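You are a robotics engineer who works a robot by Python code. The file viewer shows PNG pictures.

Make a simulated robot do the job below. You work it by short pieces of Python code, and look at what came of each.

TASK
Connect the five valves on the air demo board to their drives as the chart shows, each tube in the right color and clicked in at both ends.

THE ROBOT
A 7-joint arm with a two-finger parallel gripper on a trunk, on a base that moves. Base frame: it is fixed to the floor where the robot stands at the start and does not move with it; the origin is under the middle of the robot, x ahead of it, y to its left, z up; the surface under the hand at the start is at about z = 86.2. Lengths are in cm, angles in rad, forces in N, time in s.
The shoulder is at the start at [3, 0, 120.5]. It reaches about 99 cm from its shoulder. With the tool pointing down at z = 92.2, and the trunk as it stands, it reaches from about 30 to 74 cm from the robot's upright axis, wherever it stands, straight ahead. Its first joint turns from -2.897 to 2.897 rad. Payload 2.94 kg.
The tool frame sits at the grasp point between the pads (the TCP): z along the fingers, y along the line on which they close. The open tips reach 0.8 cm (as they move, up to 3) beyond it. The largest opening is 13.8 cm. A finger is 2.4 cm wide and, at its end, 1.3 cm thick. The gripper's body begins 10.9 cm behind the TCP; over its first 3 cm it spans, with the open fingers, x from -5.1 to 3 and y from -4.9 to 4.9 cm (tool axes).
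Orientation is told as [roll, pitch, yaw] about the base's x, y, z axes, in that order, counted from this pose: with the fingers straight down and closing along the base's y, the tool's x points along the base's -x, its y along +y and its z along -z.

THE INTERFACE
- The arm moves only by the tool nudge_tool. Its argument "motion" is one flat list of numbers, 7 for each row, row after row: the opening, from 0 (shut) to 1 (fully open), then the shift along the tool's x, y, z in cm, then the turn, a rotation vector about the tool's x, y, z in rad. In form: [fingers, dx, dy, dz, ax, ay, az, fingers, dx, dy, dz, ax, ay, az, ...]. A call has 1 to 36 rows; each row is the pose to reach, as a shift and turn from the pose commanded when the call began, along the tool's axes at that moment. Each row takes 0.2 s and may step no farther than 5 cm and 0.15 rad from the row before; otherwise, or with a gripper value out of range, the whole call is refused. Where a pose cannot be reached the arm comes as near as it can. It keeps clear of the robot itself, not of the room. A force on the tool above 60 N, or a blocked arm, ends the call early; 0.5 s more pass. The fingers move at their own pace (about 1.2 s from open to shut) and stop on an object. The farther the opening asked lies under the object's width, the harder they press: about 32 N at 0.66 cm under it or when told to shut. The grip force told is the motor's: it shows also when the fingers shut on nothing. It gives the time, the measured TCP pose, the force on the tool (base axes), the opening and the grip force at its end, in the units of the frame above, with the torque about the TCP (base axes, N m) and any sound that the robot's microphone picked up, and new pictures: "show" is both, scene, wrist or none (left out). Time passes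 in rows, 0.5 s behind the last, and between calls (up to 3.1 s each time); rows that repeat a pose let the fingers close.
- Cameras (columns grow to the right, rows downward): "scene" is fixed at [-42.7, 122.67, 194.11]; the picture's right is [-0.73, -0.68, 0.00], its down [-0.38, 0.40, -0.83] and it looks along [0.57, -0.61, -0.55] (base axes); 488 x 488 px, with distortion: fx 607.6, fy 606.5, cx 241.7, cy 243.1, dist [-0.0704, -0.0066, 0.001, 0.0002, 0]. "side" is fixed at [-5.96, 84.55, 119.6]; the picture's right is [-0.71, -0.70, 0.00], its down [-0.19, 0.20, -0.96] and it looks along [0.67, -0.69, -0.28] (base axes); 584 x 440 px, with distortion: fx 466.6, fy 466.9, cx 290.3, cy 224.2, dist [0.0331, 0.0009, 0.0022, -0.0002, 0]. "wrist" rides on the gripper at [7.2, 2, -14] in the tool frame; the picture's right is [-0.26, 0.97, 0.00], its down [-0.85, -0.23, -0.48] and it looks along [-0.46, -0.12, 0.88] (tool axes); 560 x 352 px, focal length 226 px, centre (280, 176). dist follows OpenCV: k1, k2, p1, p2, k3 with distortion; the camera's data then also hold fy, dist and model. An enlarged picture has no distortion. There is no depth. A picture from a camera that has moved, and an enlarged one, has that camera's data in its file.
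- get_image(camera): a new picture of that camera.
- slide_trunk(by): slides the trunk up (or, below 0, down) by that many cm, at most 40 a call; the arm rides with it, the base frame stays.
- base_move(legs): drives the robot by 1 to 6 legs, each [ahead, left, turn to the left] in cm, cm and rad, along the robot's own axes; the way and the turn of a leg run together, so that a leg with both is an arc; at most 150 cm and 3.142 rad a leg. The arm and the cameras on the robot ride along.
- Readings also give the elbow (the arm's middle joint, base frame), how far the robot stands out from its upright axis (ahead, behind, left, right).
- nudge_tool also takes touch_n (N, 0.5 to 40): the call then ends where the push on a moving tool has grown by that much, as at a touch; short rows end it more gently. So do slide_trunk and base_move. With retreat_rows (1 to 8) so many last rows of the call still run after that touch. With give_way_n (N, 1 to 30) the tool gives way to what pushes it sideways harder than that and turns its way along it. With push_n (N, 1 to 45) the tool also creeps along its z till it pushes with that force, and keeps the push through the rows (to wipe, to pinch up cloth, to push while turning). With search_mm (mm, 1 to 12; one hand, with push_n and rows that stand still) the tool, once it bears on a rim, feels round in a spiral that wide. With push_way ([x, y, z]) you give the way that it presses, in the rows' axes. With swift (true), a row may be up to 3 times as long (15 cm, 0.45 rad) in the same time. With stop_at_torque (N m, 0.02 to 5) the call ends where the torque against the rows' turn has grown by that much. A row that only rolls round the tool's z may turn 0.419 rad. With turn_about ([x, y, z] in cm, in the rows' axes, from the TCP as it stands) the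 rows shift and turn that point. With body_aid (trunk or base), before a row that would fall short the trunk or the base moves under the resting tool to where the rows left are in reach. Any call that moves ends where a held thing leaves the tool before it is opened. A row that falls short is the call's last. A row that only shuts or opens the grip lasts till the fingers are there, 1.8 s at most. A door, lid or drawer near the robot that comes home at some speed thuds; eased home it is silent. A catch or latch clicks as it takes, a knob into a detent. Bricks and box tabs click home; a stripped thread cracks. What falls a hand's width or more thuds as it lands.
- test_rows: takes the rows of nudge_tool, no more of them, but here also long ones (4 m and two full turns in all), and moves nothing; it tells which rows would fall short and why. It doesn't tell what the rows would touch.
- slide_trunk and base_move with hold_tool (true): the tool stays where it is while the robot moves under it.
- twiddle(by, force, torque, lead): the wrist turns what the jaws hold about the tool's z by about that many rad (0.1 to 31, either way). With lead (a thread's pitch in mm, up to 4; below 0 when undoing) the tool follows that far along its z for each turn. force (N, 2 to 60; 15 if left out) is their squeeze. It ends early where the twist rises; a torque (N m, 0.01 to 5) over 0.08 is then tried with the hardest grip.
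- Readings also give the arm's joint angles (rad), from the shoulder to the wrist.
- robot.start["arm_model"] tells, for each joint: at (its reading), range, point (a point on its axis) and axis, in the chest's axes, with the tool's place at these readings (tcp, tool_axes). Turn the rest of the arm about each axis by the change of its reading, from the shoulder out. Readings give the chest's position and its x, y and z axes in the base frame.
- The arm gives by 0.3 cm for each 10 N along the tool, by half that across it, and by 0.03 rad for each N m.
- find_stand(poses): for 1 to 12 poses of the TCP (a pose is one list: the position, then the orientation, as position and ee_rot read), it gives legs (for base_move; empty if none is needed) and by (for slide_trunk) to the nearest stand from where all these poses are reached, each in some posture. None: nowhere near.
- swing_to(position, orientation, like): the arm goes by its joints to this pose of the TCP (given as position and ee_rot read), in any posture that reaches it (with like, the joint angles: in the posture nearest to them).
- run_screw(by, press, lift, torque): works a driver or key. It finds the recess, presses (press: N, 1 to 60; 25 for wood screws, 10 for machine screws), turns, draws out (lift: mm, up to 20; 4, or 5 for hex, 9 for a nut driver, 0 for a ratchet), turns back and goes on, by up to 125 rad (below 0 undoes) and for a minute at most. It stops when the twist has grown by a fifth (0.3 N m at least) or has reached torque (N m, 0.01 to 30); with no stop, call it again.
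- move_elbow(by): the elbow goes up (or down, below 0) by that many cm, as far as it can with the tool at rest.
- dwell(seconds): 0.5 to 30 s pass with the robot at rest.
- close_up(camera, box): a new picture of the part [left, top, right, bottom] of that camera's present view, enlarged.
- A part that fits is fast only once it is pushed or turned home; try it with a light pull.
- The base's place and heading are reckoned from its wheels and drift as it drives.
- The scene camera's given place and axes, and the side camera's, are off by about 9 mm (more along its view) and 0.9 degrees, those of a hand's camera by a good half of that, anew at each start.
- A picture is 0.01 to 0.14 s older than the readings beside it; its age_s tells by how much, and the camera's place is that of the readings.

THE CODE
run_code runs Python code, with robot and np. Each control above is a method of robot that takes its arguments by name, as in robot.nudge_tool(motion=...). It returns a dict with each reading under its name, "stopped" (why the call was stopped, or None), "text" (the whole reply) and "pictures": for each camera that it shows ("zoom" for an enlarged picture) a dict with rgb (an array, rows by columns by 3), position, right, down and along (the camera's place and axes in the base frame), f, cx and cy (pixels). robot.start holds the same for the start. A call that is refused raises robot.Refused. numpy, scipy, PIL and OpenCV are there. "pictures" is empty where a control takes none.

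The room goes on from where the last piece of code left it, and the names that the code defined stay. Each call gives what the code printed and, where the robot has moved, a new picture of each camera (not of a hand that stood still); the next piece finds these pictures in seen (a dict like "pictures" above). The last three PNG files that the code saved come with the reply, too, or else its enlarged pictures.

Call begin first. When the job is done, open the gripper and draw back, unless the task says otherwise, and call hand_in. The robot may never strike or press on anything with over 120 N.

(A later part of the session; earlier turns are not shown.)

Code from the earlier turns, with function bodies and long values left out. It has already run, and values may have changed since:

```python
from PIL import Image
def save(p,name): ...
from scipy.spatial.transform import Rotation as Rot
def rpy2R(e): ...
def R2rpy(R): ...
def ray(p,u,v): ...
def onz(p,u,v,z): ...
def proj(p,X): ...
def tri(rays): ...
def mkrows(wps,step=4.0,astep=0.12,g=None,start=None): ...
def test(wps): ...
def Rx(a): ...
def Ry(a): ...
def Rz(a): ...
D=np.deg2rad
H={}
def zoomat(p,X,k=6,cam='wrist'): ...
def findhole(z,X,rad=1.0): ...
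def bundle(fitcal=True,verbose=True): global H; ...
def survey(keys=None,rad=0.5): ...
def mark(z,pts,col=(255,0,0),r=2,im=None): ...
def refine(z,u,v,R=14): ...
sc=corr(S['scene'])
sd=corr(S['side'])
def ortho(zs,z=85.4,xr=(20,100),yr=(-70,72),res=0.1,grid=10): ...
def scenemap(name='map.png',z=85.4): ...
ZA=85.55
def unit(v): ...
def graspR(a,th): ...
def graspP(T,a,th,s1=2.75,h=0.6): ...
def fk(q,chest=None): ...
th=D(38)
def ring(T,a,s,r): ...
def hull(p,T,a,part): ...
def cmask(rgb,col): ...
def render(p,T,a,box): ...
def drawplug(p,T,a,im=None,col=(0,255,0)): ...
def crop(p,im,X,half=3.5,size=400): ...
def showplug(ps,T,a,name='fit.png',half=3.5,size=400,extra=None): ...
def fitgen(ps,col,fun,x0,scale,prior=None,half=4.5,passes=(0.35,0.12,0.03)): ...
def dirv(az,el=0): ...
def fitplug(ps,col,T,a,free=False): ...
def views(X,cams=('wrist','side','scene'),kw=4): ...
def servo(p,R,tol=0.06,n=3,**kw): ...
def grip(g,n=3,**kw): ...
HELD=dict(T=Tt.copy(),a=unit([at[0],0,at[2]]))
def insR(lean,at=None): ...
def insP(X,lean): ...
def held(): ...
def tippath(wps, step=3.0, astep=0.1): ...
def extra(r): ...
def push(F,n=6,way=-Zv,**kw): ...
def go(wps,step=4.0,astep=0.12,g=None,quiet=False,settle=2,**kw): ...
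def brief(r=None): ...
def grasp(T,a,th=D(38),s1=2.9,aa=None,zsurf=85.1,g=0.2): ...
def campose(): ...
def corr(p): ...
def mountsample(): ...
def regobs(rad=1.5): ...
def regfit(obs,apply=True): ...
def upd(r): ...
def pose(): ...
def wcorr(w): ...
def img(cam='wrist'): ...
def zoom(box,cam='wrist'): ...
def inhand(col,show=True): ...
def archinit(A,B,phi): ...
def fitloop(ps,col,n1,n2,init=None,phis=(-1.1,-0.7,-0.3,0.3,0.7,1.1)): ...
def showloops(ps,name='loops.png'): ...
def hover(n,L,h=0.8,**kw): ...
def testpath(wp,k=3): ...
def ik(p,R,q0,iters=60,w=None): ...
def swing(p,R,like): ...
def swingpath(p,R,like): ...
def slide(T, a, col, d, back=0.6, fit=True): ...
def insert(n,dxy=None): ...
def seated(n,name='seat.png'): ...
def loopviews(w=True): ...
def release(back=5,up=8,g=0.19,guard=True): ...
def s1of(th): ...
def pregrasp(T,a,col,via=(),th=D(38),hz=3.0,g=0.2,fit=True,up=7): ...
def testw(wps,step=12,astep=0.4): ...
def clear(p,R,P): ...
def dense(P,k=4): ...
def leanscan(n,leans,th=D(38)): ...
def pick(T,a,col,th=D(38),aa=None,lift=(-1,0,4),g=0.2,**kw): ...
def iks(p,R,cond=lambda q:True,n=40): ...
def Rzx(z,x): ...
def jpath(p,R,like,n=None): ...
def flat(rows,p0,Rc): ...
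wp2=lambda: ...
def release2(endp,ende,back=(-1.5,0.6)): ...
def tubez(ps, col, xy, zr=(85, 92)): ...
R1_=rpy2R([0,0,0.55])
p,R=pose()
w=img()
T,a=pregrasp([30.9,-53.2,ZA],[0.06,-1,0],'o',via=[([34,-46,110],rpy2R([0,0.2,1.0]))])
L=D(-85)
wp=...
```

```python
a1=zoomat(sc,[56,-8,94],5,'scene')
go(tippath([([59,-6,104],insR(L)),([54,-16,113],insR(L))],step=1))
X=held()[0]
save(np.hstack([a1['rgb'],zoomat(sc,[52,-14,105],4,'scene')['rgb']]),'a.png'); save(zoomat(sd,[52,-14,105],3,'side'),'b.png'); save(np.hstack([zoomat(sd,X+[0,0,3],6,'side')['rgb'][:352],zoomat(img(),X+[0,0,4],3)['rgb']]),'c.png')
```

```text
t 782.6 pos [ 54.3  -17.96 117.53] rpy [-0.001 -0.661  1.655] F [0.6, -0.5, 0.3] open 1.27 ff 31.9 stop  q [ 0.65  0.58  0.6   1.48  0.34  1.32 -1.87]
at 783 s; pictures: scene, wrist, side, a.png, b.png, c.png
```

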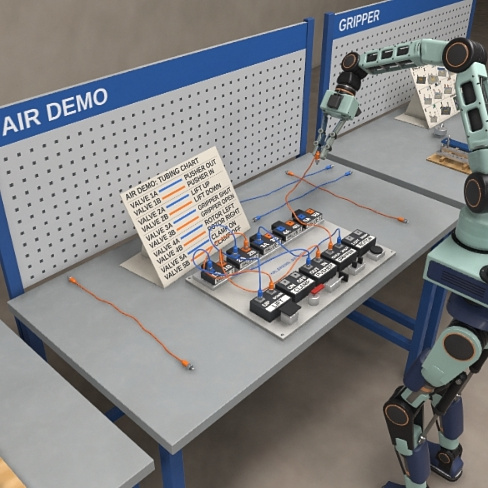

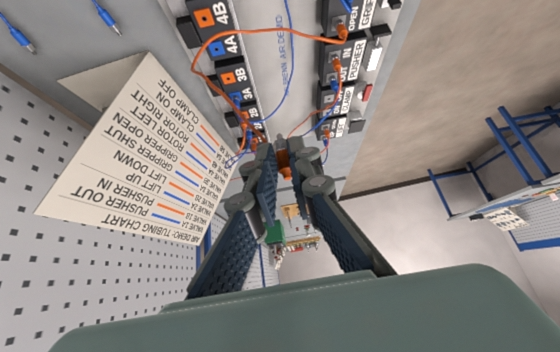

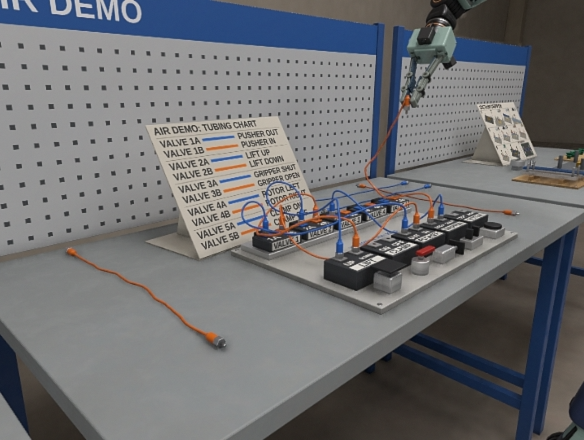

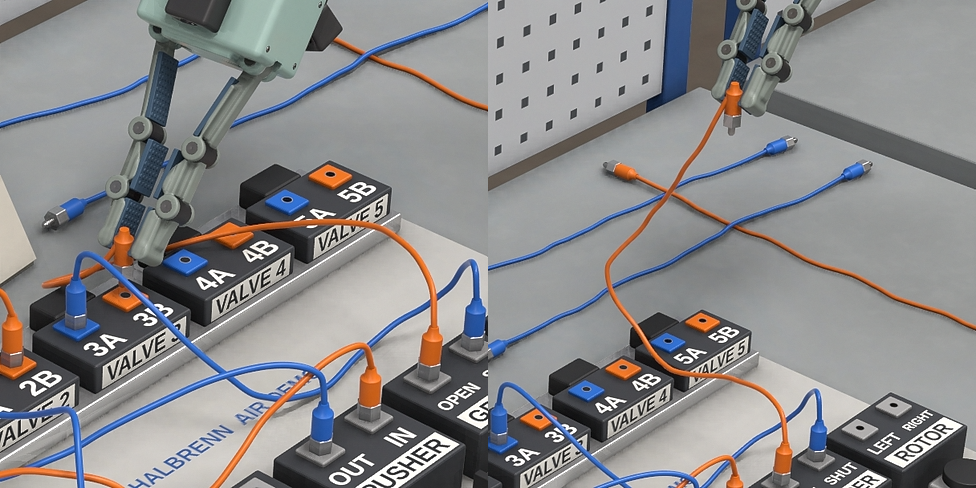

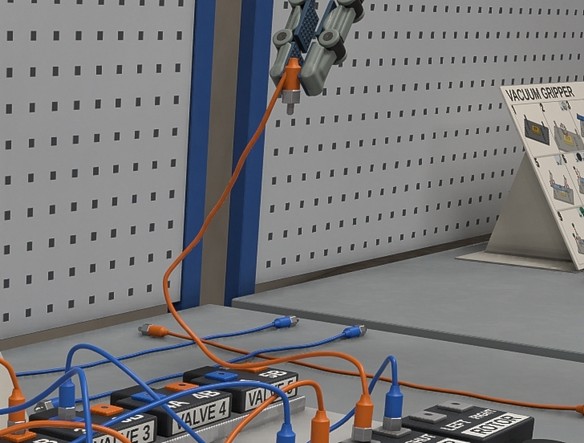

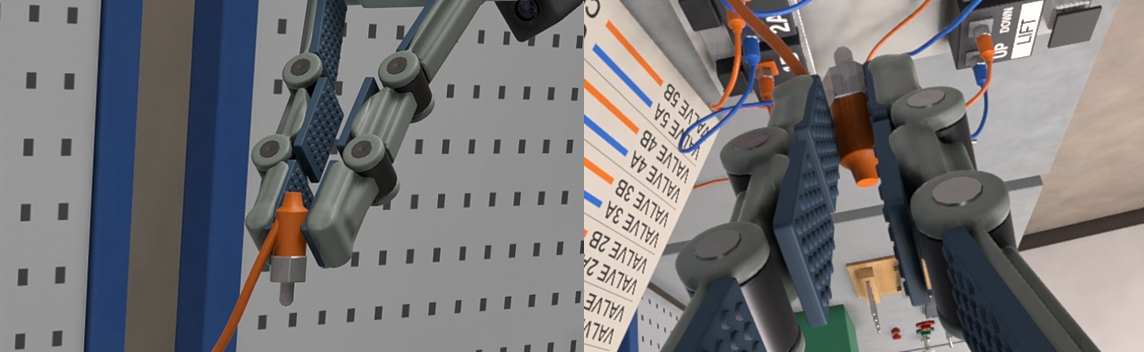

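```python
Rh=graspR([0.2,-1,0],th)
wp=tippath([([50,-30,108],rpy2R([0,0,1.7])),([48,-44,100],Rh)],step=1.5)
if testpath(wp): go(wp,touch_n=4)
X=held()[0]
def look(X,name='a.png'):
    w=img(); save(np.hstack([zoomat(sc,X,5,'scene')['rgb'][20:463],zoomat(sd,X,5,'side')['rgb'],np.pad(zoom([190,110,380,290])['rgb'][:,100:460],((0,91),(0,0),(0,0)))]),name)
look(X+[0,6,0])
```

```text
t 794.9 pos [ 47.21 -39.84 102.03] rpy [0.002 0.913 1.766] F [0.3, 0.0, 0.2] open 1.27 ff 32.4 stop  q [-0.02  0.57  0.06  2.14 -1.38  0.96 -0.53]
at 795 s; pictures: scene, wrist, side, a.png
```

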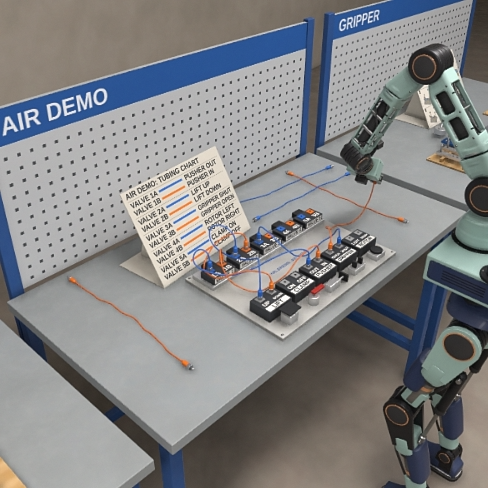

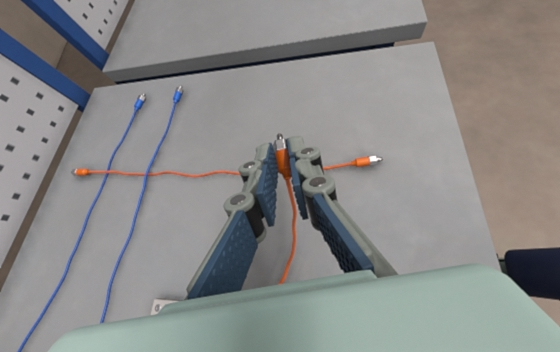

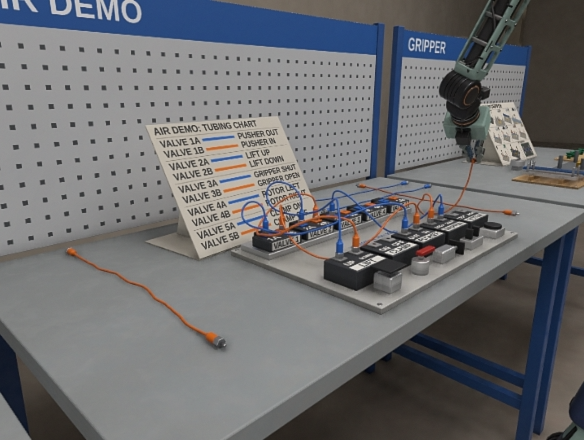

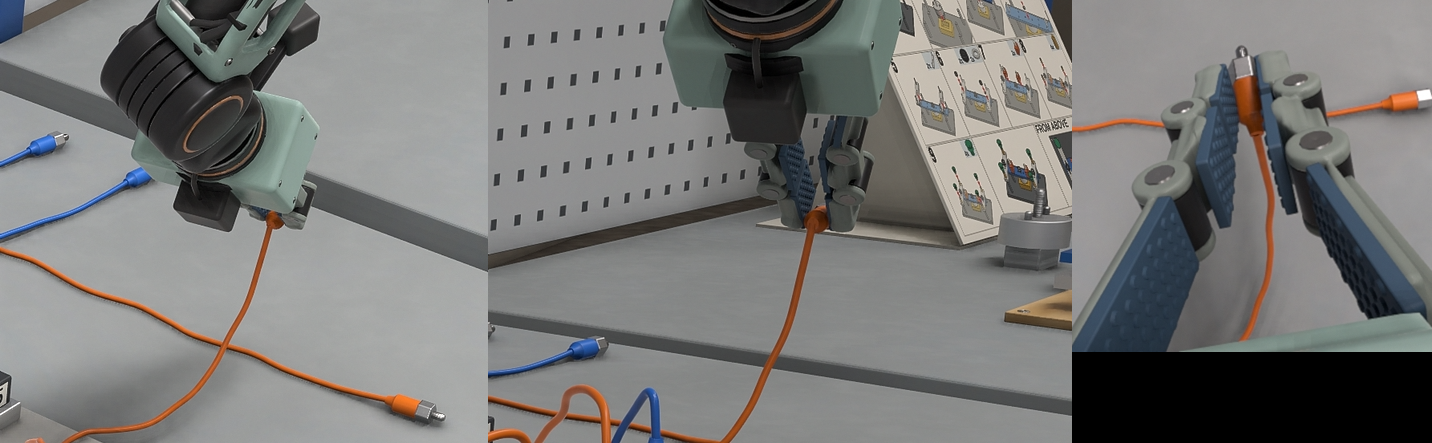

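```python
X0=np.array([48,-45,104.]); Rh=graspR([0.2,-1,0],th); ax=unit([0.2,-1,0])
def spinR(d): return Rot.from_rotvec(ax*D(d)).as_matrix()@Rh
tl=[]
def snap_(): 
    X=held()[0]+[0,4,-2]; return zoomat(sd,X,6,'side')['rgb'][:,92:492]
for seq in ([0,45,90],[45,0,-45,-90]):
    wp=tippath([(X0,spinR(d)) for d in seq],step=1.5,astep=0.08)
    if testpath(wp,2): go(wp); tl.append(snap_()); tl.append(zoomat(sc,held()[0]+[0,4,-2],6,'scene')['rgb'][:443,44:444])
if tl: save(np.hstack(tl),'a.png')
```

```text
would fall short: row 7, 8, 9, 10, 11, 12 (row 7: joint 4 at its end (1 is at the shoulder); short by 0.3 cm and 0.035 rad; another posture of the arm reaches the last pose; with body_aid the robot looks for a place from which the rows are in reach)
t 803.8 pos [ 48.9  -40.4  104.07] rpy [ 1.569 -0.002  2.674] F [-0.1, -0.2, -0.6] open 1.27 ff 32.2 stop  q [-0.18  1.21 -0.14  1.3  -1.01  1.82 -2.17]
at 804 s; pictures: scene, wrist, side, a.png
```

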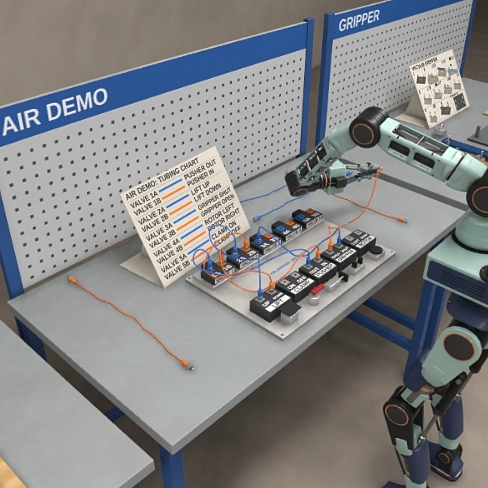

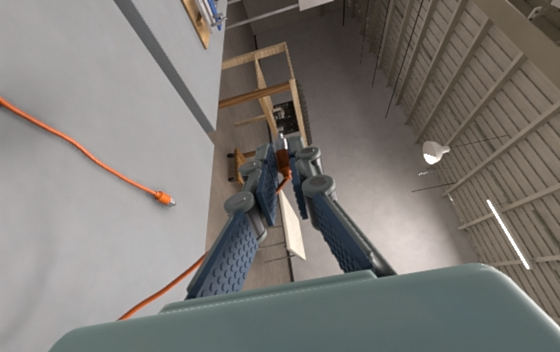

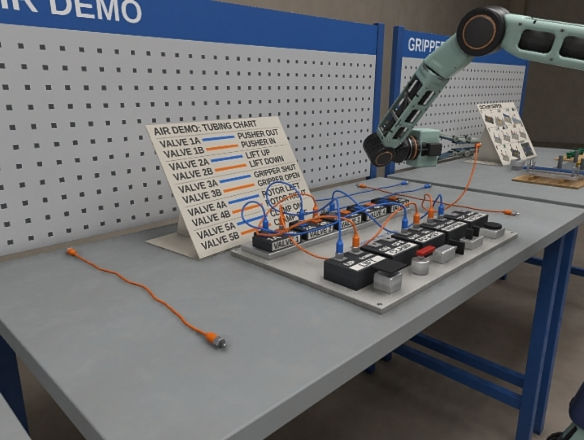

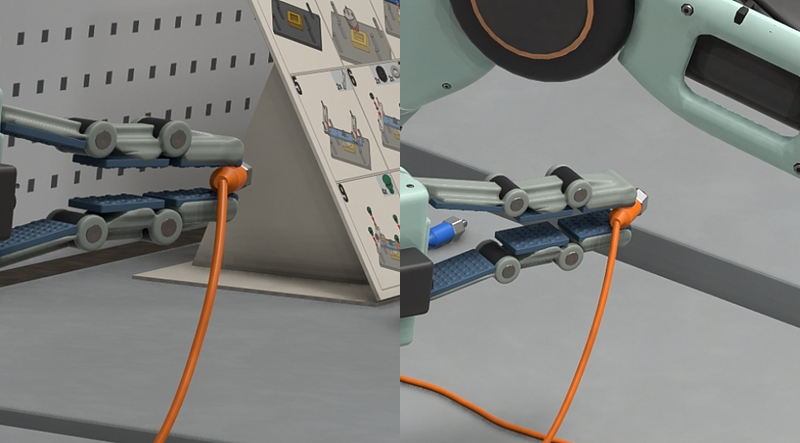

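```python
def tiltR(d,az=-1.37): 
    Rb=graspR(dirv(az),th); return Rot.from_rotvec(Rb[:,1]*D(d)).as_matrix()@Rb
print((tiltR(60)@HELD['a']))
wp=tippath([(X0,spinR(0)),([47,-41,112],tiltR(25)),([46,-37,119],tiltR(60))],step=1.5,astep=0.08)
tl=[]
if testpath(wp,2):
    go(wp); upd(robot.dwell(seconds=2)); tl+=[zoomat(sd,held()[0]+[0,3,-4],5,'side')['rgb'][:,92:492],np.pad(zoom([190,110,380,290])['rgb'][:,80:480],((0,91),(0,0),(0,0)))]
    go(tippath([([47,-40,112],tiltR(10)),([47,-38,110],tiltR(-20))],step=1.5,astep=0.08)); tl+=[zoomat(sd,held()[0]+[0,3,-2],5,'side')['rgb'][:,92:492],np.pad(zoom([190,110,380,290])['rgb'][:,80:480],((0,91),(0,0),(0,0)))]
    save(np.hstack(tl),'a.png')
```

```text
[ 0.1   -0.492  0.865]
t 811.1 pos [ 45.33 -32.99 116.09] rpy [-3.134  1.185 -1.367] F [0.8, 0.5, -0.1] open 1.27 ff 32.3 stop  q [-0.67  0.96 -0.36  2.06 -1.35  1.7  -0.22]
t 817.3 pos [ 46.14 -34.73 113.31] rpy [-0.003  0.558  1.764] F [0.1, 0.2, -0.3] open 1.27 ff 32.1 stop  q [-0.19  0.2  -0.18  2.03 -0.67  0.92 -1.34]
at 817 s; pictures: scene, wrist, side, a.png
```

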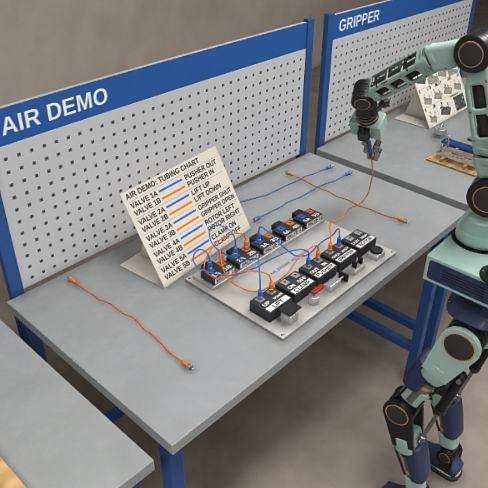

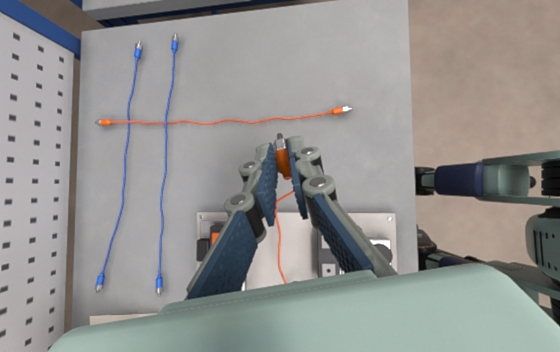

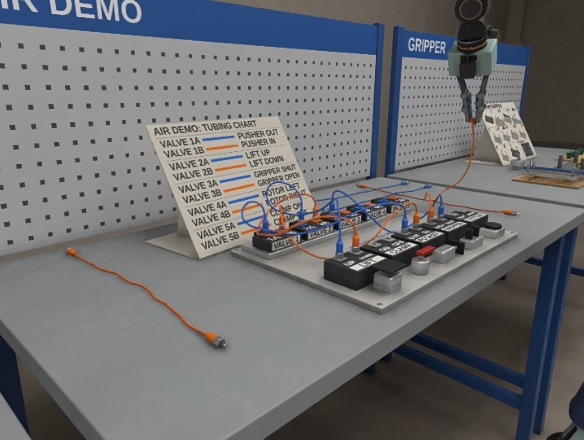

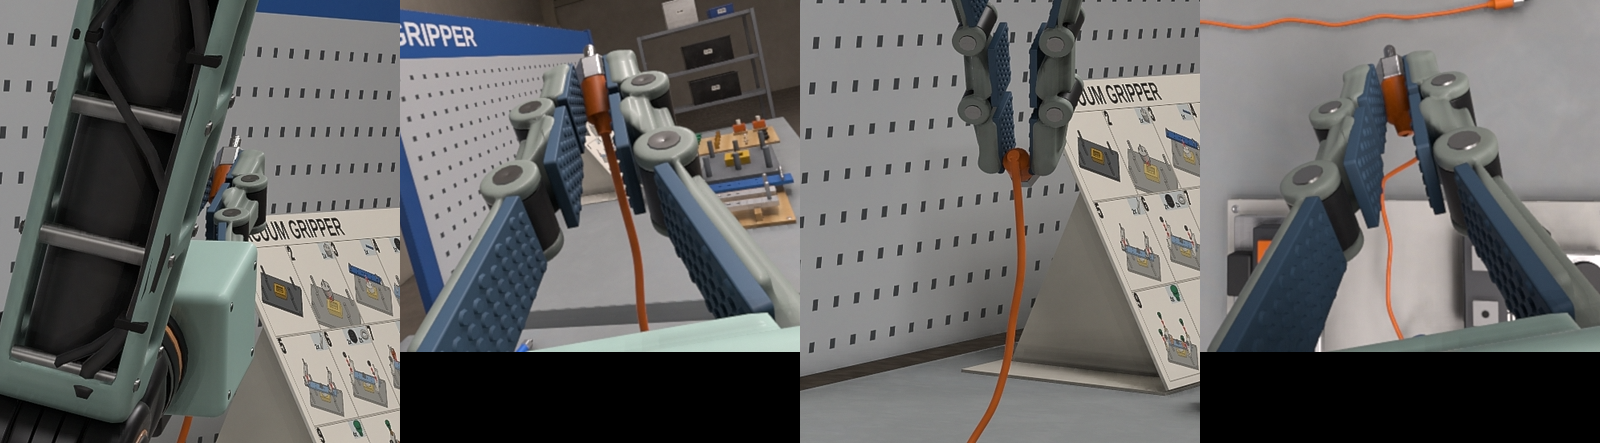

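```python
def TS(t,s):
    Rt=tiltR(t); return Rot.from_rotvec((Rt@HELD['a'])*D(s)).as_matrix()@Rt
X1=np.array([47,-35,123.])
for s0,s1_ in ((40,-80),(30,-80),(20,-80),(20,-60),(0,-70)):
    wp=tippath([([47,-38,117],TS(25,s0/2)),(X1,TS(60,s0)),(X1,TS(60,(s0+s1_)/2)),(X1,TS(60,s1_)),([47,-38,116],TS(25,s1_)),([47,-39,113],TS(-10,s1_))],step=1.5,astep=0.08)
    ok=testpath(wp,2); wz=min((p-R[:,2]*27)[2] for p,R in wp); print(s0,s1_,ok,'lowest wrist',wz)
    if ok: break
if ok and wz>101:
    go(wp); tl=[zoomat(sd,held()[0]+[0,3,-2],5,'side')['rgb'][:,92:492],np.pad(zoom([190,110,380,290])['rgb'][:,80:480],((0,91),(0,0),(0,0)))]
    save(np.hstack(tl),'a.png')
```

```text
40 -80 True lowest wrist 102.40572450965186
t 831.2 pos [ 48.12 -34.71 114.17] rpy [1.324 0.025 2.662] F [-0.1, 0.1, 0.2] open 1.27 ff 31.9 stop  q [-0.69  1.05 -0.85  1.43 -0.44  1.56 -2.57]
at 831 s; pictures: scene, wrist, side, a.png
```

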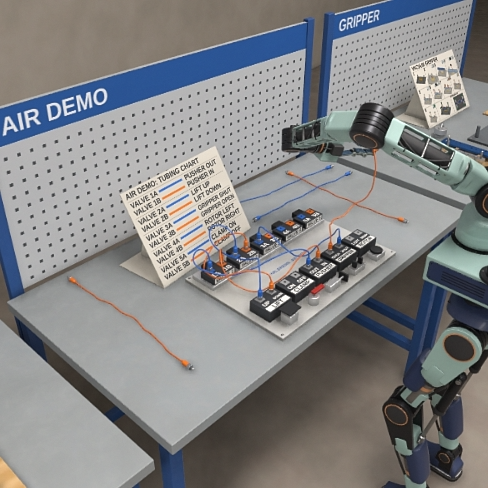

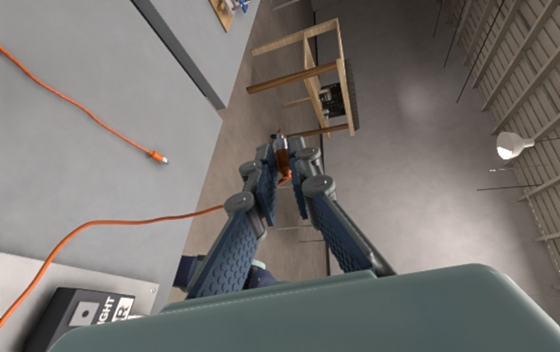

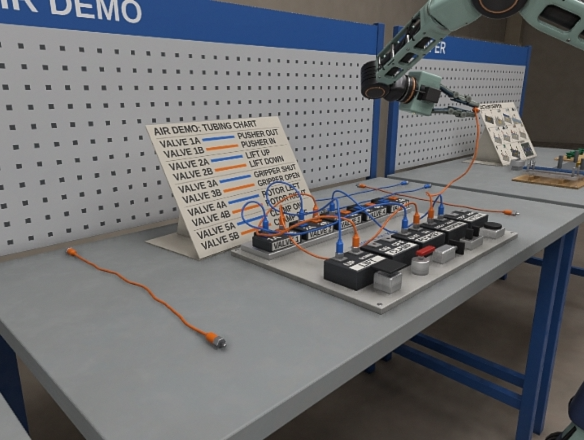

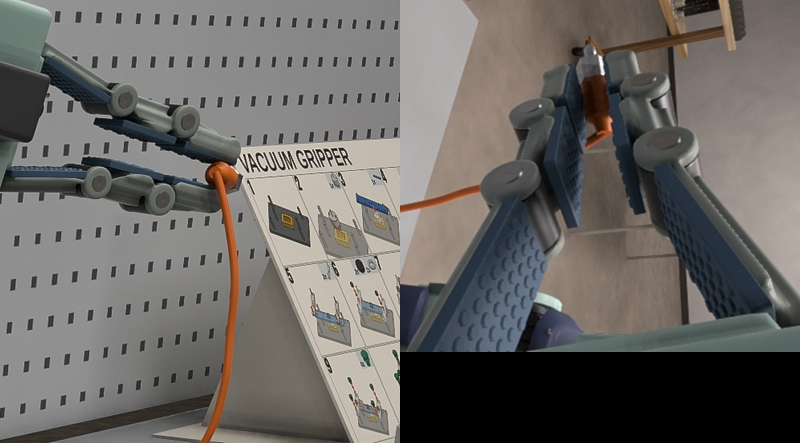

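```python
L=D(-85)
wp=tippath([([47,-38,112],TS(-10,-30)),([47,-30,110],rpy2R([0,0.1,1.7])),([48,-8,112],rpy2R([0,-0.3,1.7])),([53,10,110],insR(L)),([56,5,105],insR(L)),([60,-3.5,102],insR(L))],step=1.5,astep=0.08)
if testpath(wp+[insP(H['3B']-[0,0,1],L)],2):
    r=go(wp); r=go(tippath([(H['3B']+[0,0,2.5],insR(L))],step=0.5),touch_n=5)
    if not r['stopped']: ps=hover('3B',L)
save(zoomat(sc,[55,-3,94],4.5,'scene'),'a.png')
```

```text
t 845.0 pos [ 60.3   -5.36 106.26] rpy [ 0.001 -0.664  1.652] F [0.3, 0.2, 0.7] open 1.27 ff 31.7 stop  q [-0.34  0.84 -0.56  1.39  1.09  1.38 -2.19]
t 849.4 pos [61.68 -5.23 97.  ] rpy [-0.005 -0.656  1.657] F [0.5, 0.0, 0.1] open 1.27 ff 31.9 stop  q [-0.31  1.02 -0.53  1.34  1.18  1.3  -2.28]
tip-hole [-0.046  0.06   0.796] [-0.001  0.003 -1.   ] F [-0.4, -0.6, -0.4]
at 850 s; pictures: scene, wrist, side, fit.png, a.png
```

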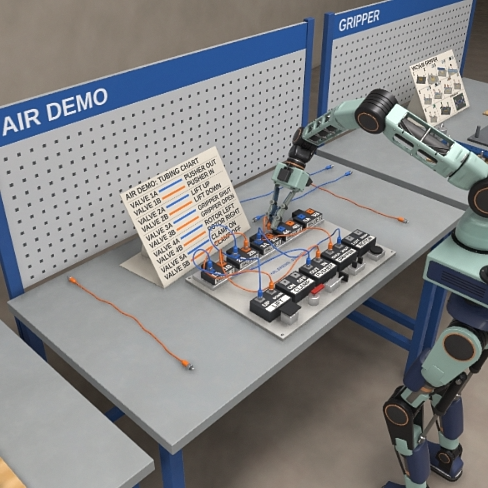

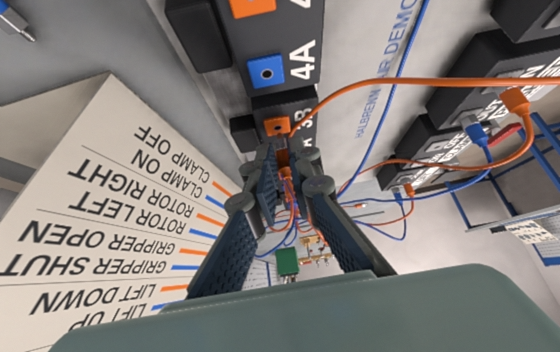

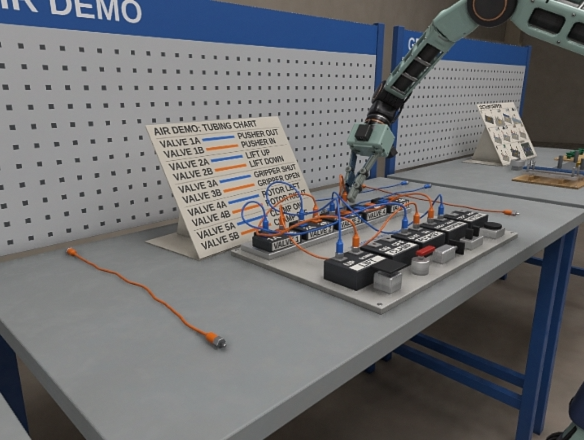

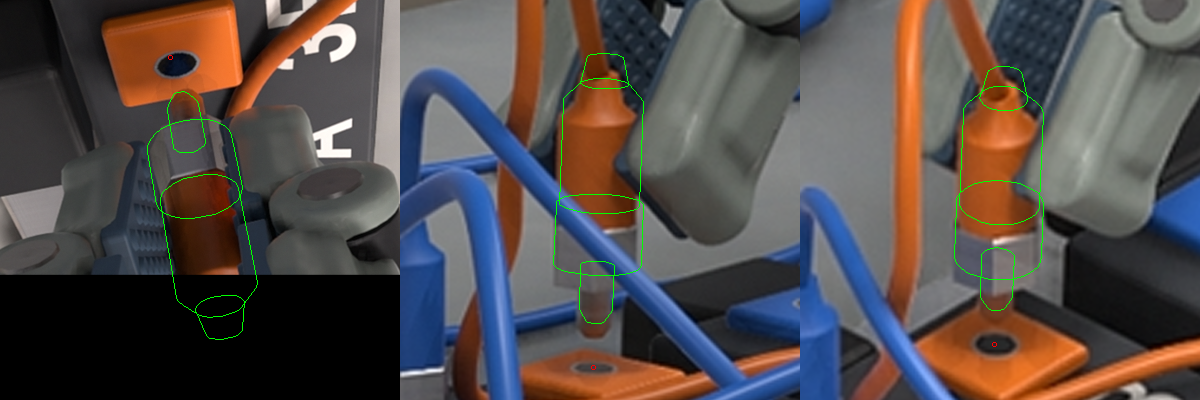

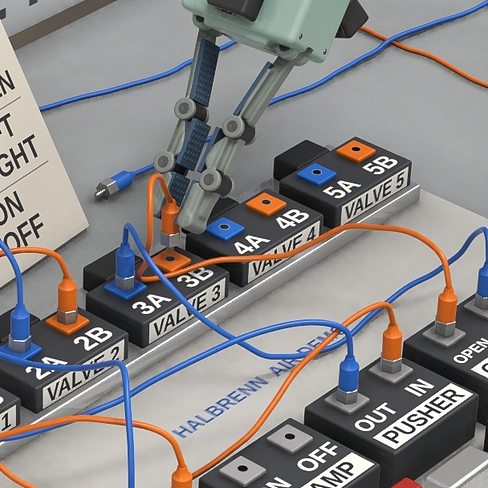

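```python
L=D(-60)
wp=tippath([(H['3B']+[-1,0,7],insR(D(-80))),(H['3B']+[-3,2,10],insR(L)),(H['3B']+[-1,0,6],insR(L))],step=1,astep=0.05)
if testpath(wp+[insP(H['3B']-[0,0,1],L)],2):
    r=go(wp); r=go(tippath([(H['3B']+[0,0,2.5],insR(L))],step=0.5),touch_n=5)
    inhand('o',show=False)
    if not r['stopped']: ps=hover('3B',L)
save(zoomat(sc,[55,-3,94],4.5,'scene'),'a.png')
```

```text
t 854.8 pos [ 61.56  -4.9  100.52] rpy [ 0.008 -0.662  2.086] F [0.7, 0.4, 0.5] open 1.27 ff 32.2 stop  q [-0.24  1.16 -0.5   0.89  0.98  1.64 -2.34]
t 857.0 pos [62.65 -4.9  96.86] rpy [ 0.001 -0.662  2.094] F [1.1, 0.1, 0.3] open 1.27 ff 32.4 stop  q [-0.21  1.24 -0.47  0.81  0.99  1.62 -2.34]
inhand shift [0.057 0.027] [0.79] {'T': array([1.135, 0.   , 4.724]), 'a': array([0.614, 0.   , 0.79 ]), 'col': 'o'}
tip-hole [-0.025 -0.003  0.762] [ 0.001 -0.    -1.   ] F [0.2, 0.7, -0.5]
at 858 s; pictures: scene, wrist, side, fit.png, a.png
```

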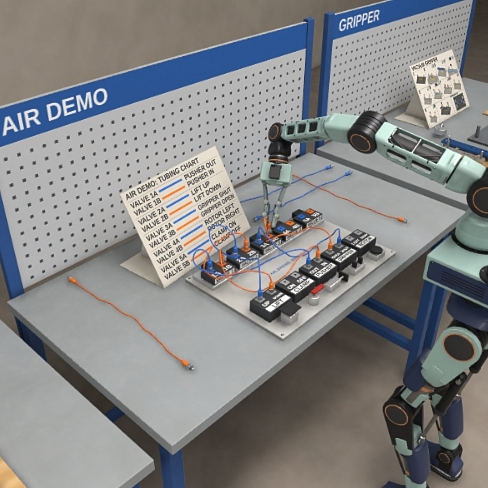

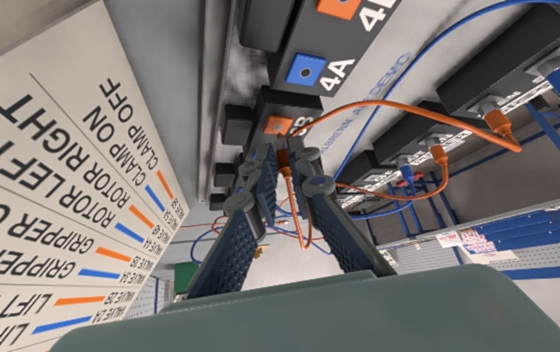

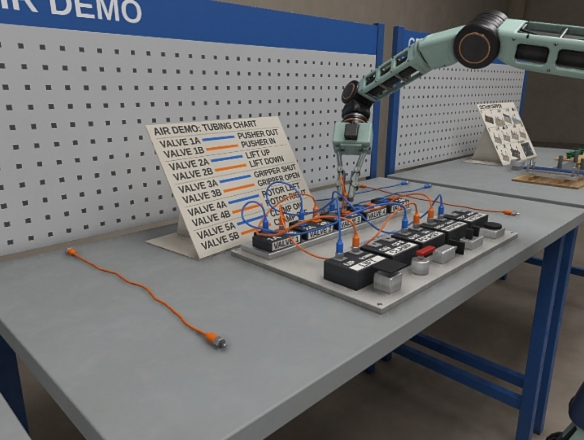

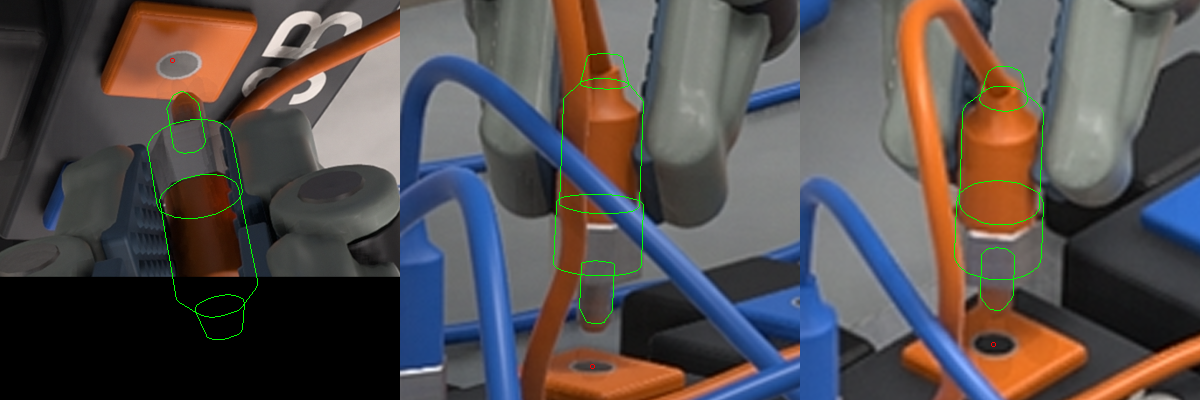

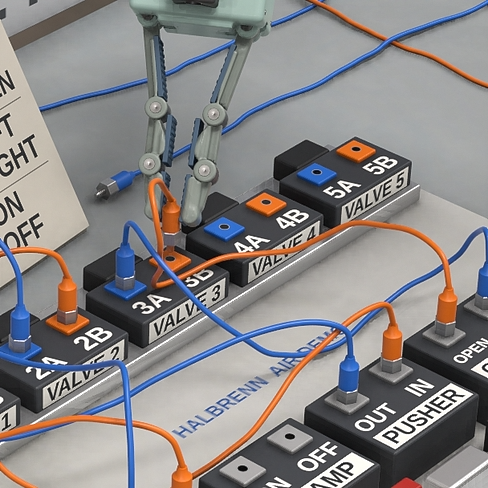

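```python
ok=insert('3B',(0.0,0.0))
if ok: ok=release(back=5,up=10)
seated('3B')
wps=[([52,-14,114],rpy2R([0,-0.1,1.0])),([45,-16,113],rpy2R([0,0,0.3]))]
if ok and testw(wps): go(wps,g=0.9)
save(np.hstack([zoomat(sc,[55,-3,94],4.5,'scene')['rgb'][20:463],zoomat(sd,[55,-3,94],5,'side')['rgb']]),'a.png')
```

```text
touch at [-0.065 -0.123 -0.154] [0.4, -0.5, 0.2]
push 7 tip [61.456 -3.041 89.762] F [1.0, -1.9, 6.9] open 1.27 ['mean force: [0.24, -0.64, 5.86]']
push 17 tip [61.471 -3.128 89.268] F [0.4, -1.6, 15.3] open 1.27 ['mean force: [0.7, -2.11, 13.23]', 'heard: snap']
SNAP [ 0.025 -0.107 -0.825]
push 2 tip [61.476 -3.121 89.272] F [1.6, -1.9, 2.2] open 1.27 ['mean force: [1.29, -1.38, 6.85]']
push 4 tip [61.42  -3.065 89.304] F [0.6, -1.5, -4.7] open 1.27 ['mean force: [1.03, -1.06, -4.81]']
PULL TEST held
push 1.5 tip [61.408 -3.056 89.312] F [-0.4, -2.5, 3.5] open 1.27 ['mean force: [-0.19, -2.2, 1.81]']
t 869.4 pos [62.51 -4.88 93.72] rpy [ 0.    -0.659  2.093] F [0.7, -0.3, -0.3] open 2.63 ff 0.1 stop  q [-0.2   1.29 -0.44  0.8   0.97  1.58 -2.35]
t 876.0 pos [ 63.97  -7.5  107.38] rpy [ 0.    -0.659  2.093] F [-0.4, 0.7, -0.7] open 2.63 ff 0.0 stop  q [-0.12  1.18 -0.42  0.6   0.92  1.81 -2.19]
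t 880.0 pos [ 44.92 -16.   112.89] rpy [-0.005 -0.002  0.292] F [0.1, -0.3, 0.0] open 12.44 ff 0.0 stop  q [-1.18  0.52 -1.34  1.91  0.55  1.16 -0.65]
at 880 s; pictures: scene, wrist, side, seat.png, a.png
```

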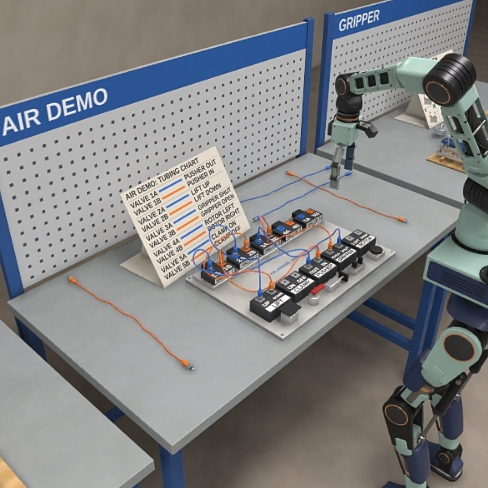

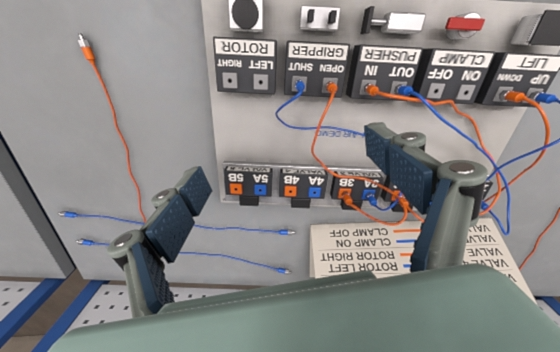

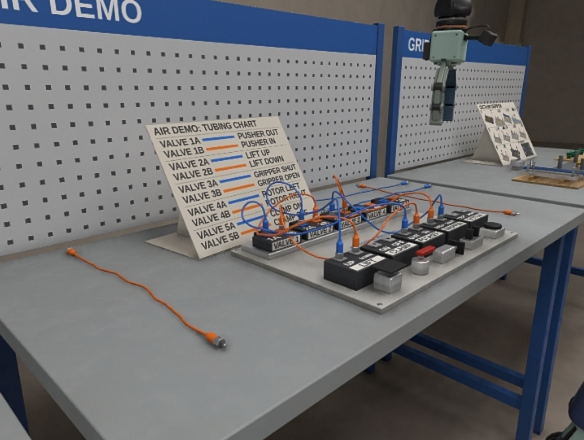

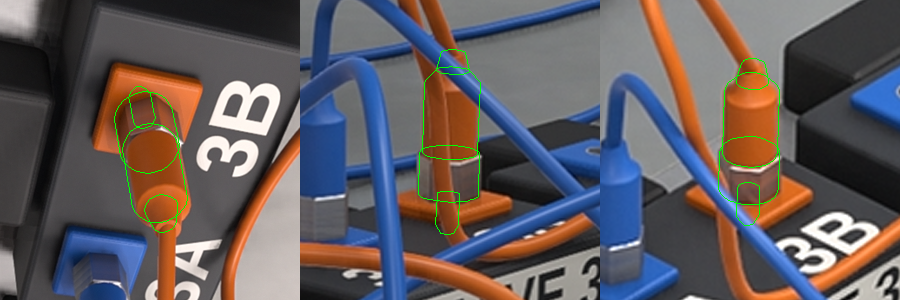

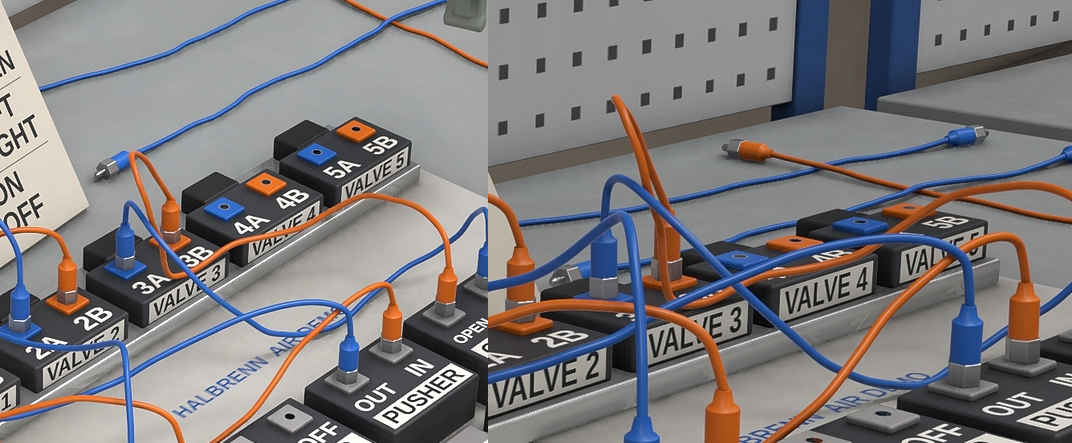

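```python
like=[-0.1,0.2,0.1,2.0,0,0.9,0.4]
swingpath([40,-10,112],rpy2R([0,-0.1,-0.3]),like); swing([40,-10,112],rpy2R([0,-0.1,-0.3]),like)
def stdheld(th=D(38)):
    HELD['a']=np.array([np.sin(th),0,np.cos(th)]); HELD['T']=np.array([1.08,0,4.8])
stdheld(); L=D(160)
pi,Ri=insP(H['OPEN']-[0,0,0.88],L); b=dirv(L)
wps=[(pi+b*2.5+[0,0,9],Ri),(pi+b*2+[0,0,2],Ri),(pi,Ri)]
if testw(wps,3,0.1):
    go(wps[:1],g=0.19,settle=4); r=go(wps[1:],step=0.4,touch_n=4)
    seated('OPEN')
```

```text
[-0.195  0.068  0.157  2.107 -0.092  0.889  0.707] 1.5747409695210235e-06
[ 45. -16. 113.] [ 45. -16. 140.] [ 13.  -6. 151.]
[ 43. -16. 110.] [ 45. -16. 138.] [ 14.  -8. 152.]
[ 42. -15. 109.] [ 45. -16. 136.] [ 15. -10. 153.]
[ 41. -15. 108.] [ 45. -15. 135.] [ 15. -13. 153.]
[ 40. -14. 108.] [ 44. -14. 135.] [ 14. -15. 154.]
[ 40. -13. 108.] [ 43. -13. 135.] [ 13. -17. 155.]
[ 40. -12. 109.] [ 41. -12. 136.] [ 12. -18. 155.]
[ 40. -11. 110.] [ 39. -11. 138.] [ 10. -19. 156.]
[ 40. -10. 112.] [ 37.  -9. 139.] [  9. -20. 156.]
swing to q [-0.19  0.07  0.16  2.11 -0.09  0.89  0.71] err 0.0 min z tcp 107.9 max x 45.0 min elbow z 151.3
[]
t 883.4 pos [ 40.02  -9.93 112.  ] rpy [-0.007 -0.099 -0.299] F [-0.5, -0.2, 0.9] open 12.44 ff 0.1 stop  q [-0.26  0.07  0.09  2.1  -0.09  0.89  0.71]
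t 885.3 pos [ 37.67  -7.12 102.63] rpy [ 0.009 -0.659 -0.36 ] F [0.3, 0.5, 0.2] open 2.65 ff 0.0 stop  q [-0.58  0.21  0.25  2.53 -1.44  0.66  2.47]
t 891.1 pos [40.1  -8.01 93.87] rpy [ 0.002 -0.666 -0.359] F [-0.1, -1.0, -1.3] open 2.65 ff 0.0 stop  q [-0.56  0.55  0.2   2.49 -1.9   0.72  2.92]
at 891 s; pictures: scene, wrist, side, seat.png
```

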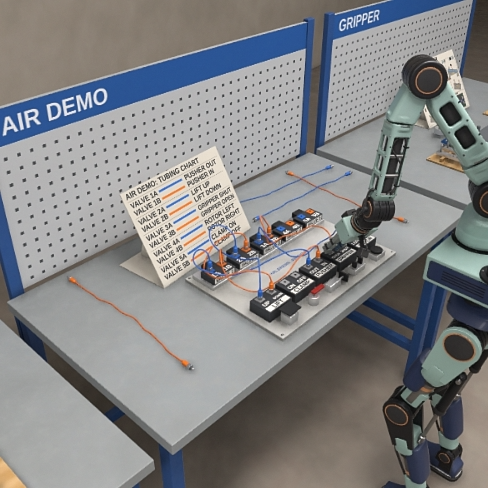

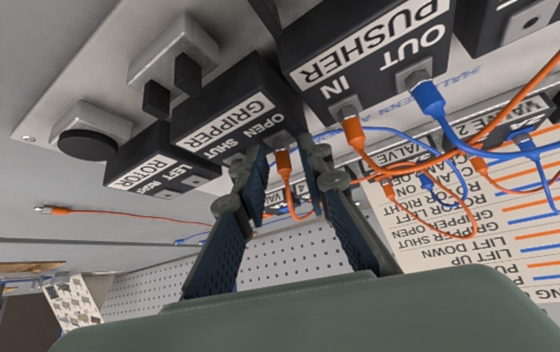

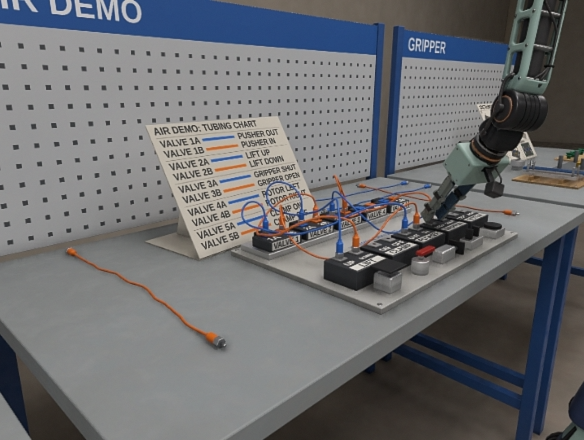

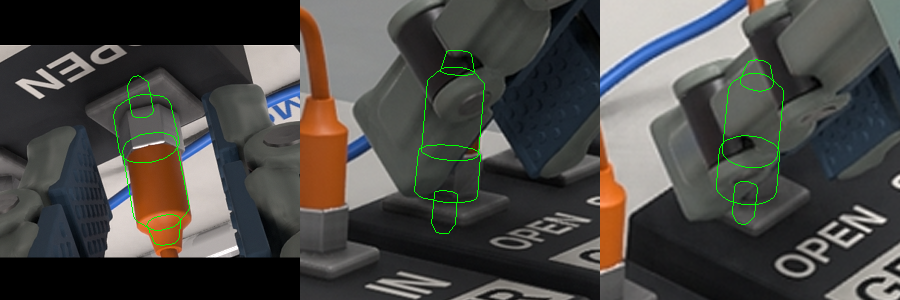

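```python
r=grip(0,4); print(extra(r))
push(17,8)
ok=release2([40,-12,112],[0,-0.1,-0.3])
seated('OPEN')
T=np.array([76,-11.5,ZA]); a=unit([0.05,1,0])
go([([62,-22,112],rpy2R([0,-0.1,-0.9]))],g=0.8)
zs=scenemap()
```

```text
t 892.5 pos [40.11 -8.02 93.85] rpy [ 0.002 -0.666 -0.359] F [-0.2, -0.9, 0.4] open 1.28 ff 31.7 stop  q [-0.56  0.55  0.2   2.49 -1.9   0.72  2.92]
['mean force: [0.4, -0.13, 0.02]']
push 17 tip [41.973 -8.691 89.091] F [-1.7, -1.0, 15.9] open 1.28 ['mean force: [-1.91, -0.36, 14.46]']
push 2 tip [41.961 -8.697 89.105] F [0.5, -0.4, 2.9] open 1.28 ['mean force: [-0.36, -0.44, 5.8]']
push 4 tip [41.915 -8.773 89.242] F [-0.2, -1.6, -1.7] open 1.28 ['mean force: [0.62, -0.27, -2.66]']
PULL TEST NOT HELD
t 898.8 pos [ 61.95 -21.87 112.39] rpy [ 0.005 -0.1   -0.897] F [0.4, 0.3, -0.3] open 11.08 ff 0.1 stop  q [ 0.2   0.62  0.38  1.32 -0.32  1.19  1.12]
at 899 s; pictures: scene, wrist, side, seat.png, map.png
```

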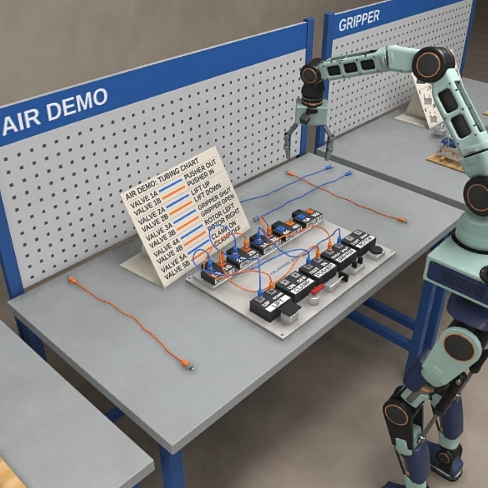

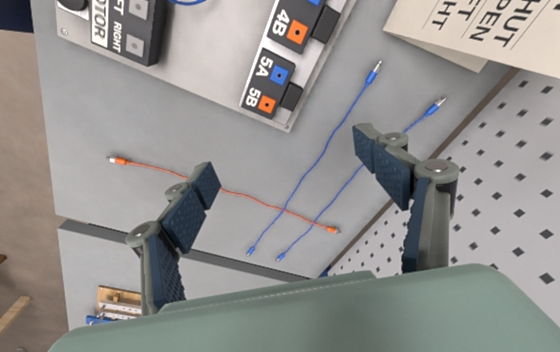

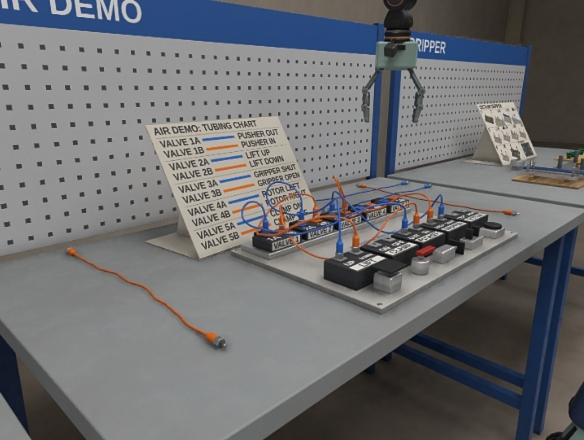

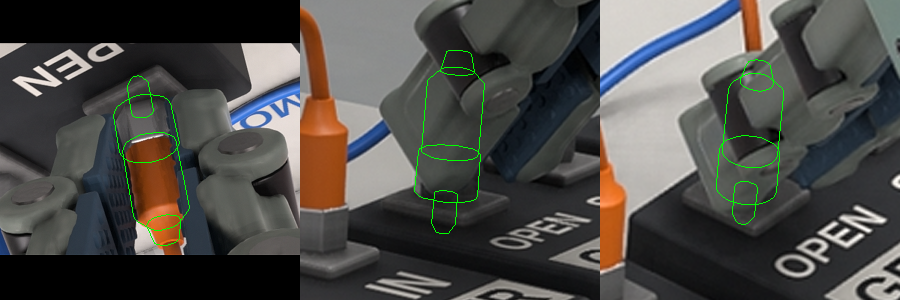

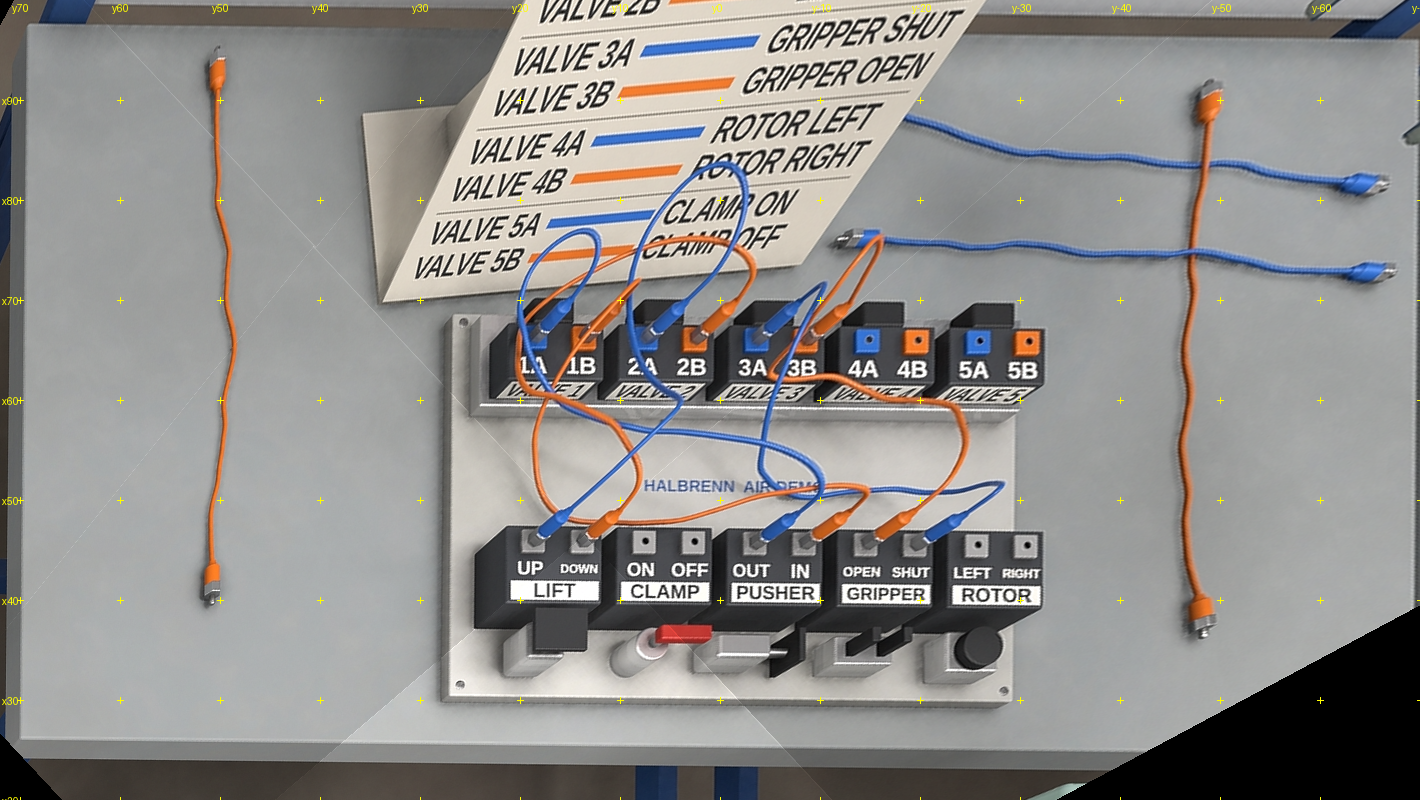

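```python
wps=[([44,-9,110],rpy2R([0,-0.3,-0.2]))]
if testw(wps): go(wps,g=0.6)
def seatrow(ns,name='seat.png',size=240):
    rows=[]
    for n in ns:
        seated(n,'tmp_.png'); rows.append(np.array(Image.open('tmp_.png')))
    import os; os.remove('tmp_.png')
    save(np.vstack(rows),name)
seatrow(['IN','OPEN','SHUT'])
```

```text
t 900.6 pos [ 44.24  -9.07 109.85] rpy [-0.005 -0.303 -0.205] F [-0.3, -0.3, -0.7] open 8.26 ff 0.1 stop  q [ 0.1   0.13  0.55  2.17 -0.41  0.66  0.94]
at 901 s; pictures: scene, wrist, side, seat.png
```

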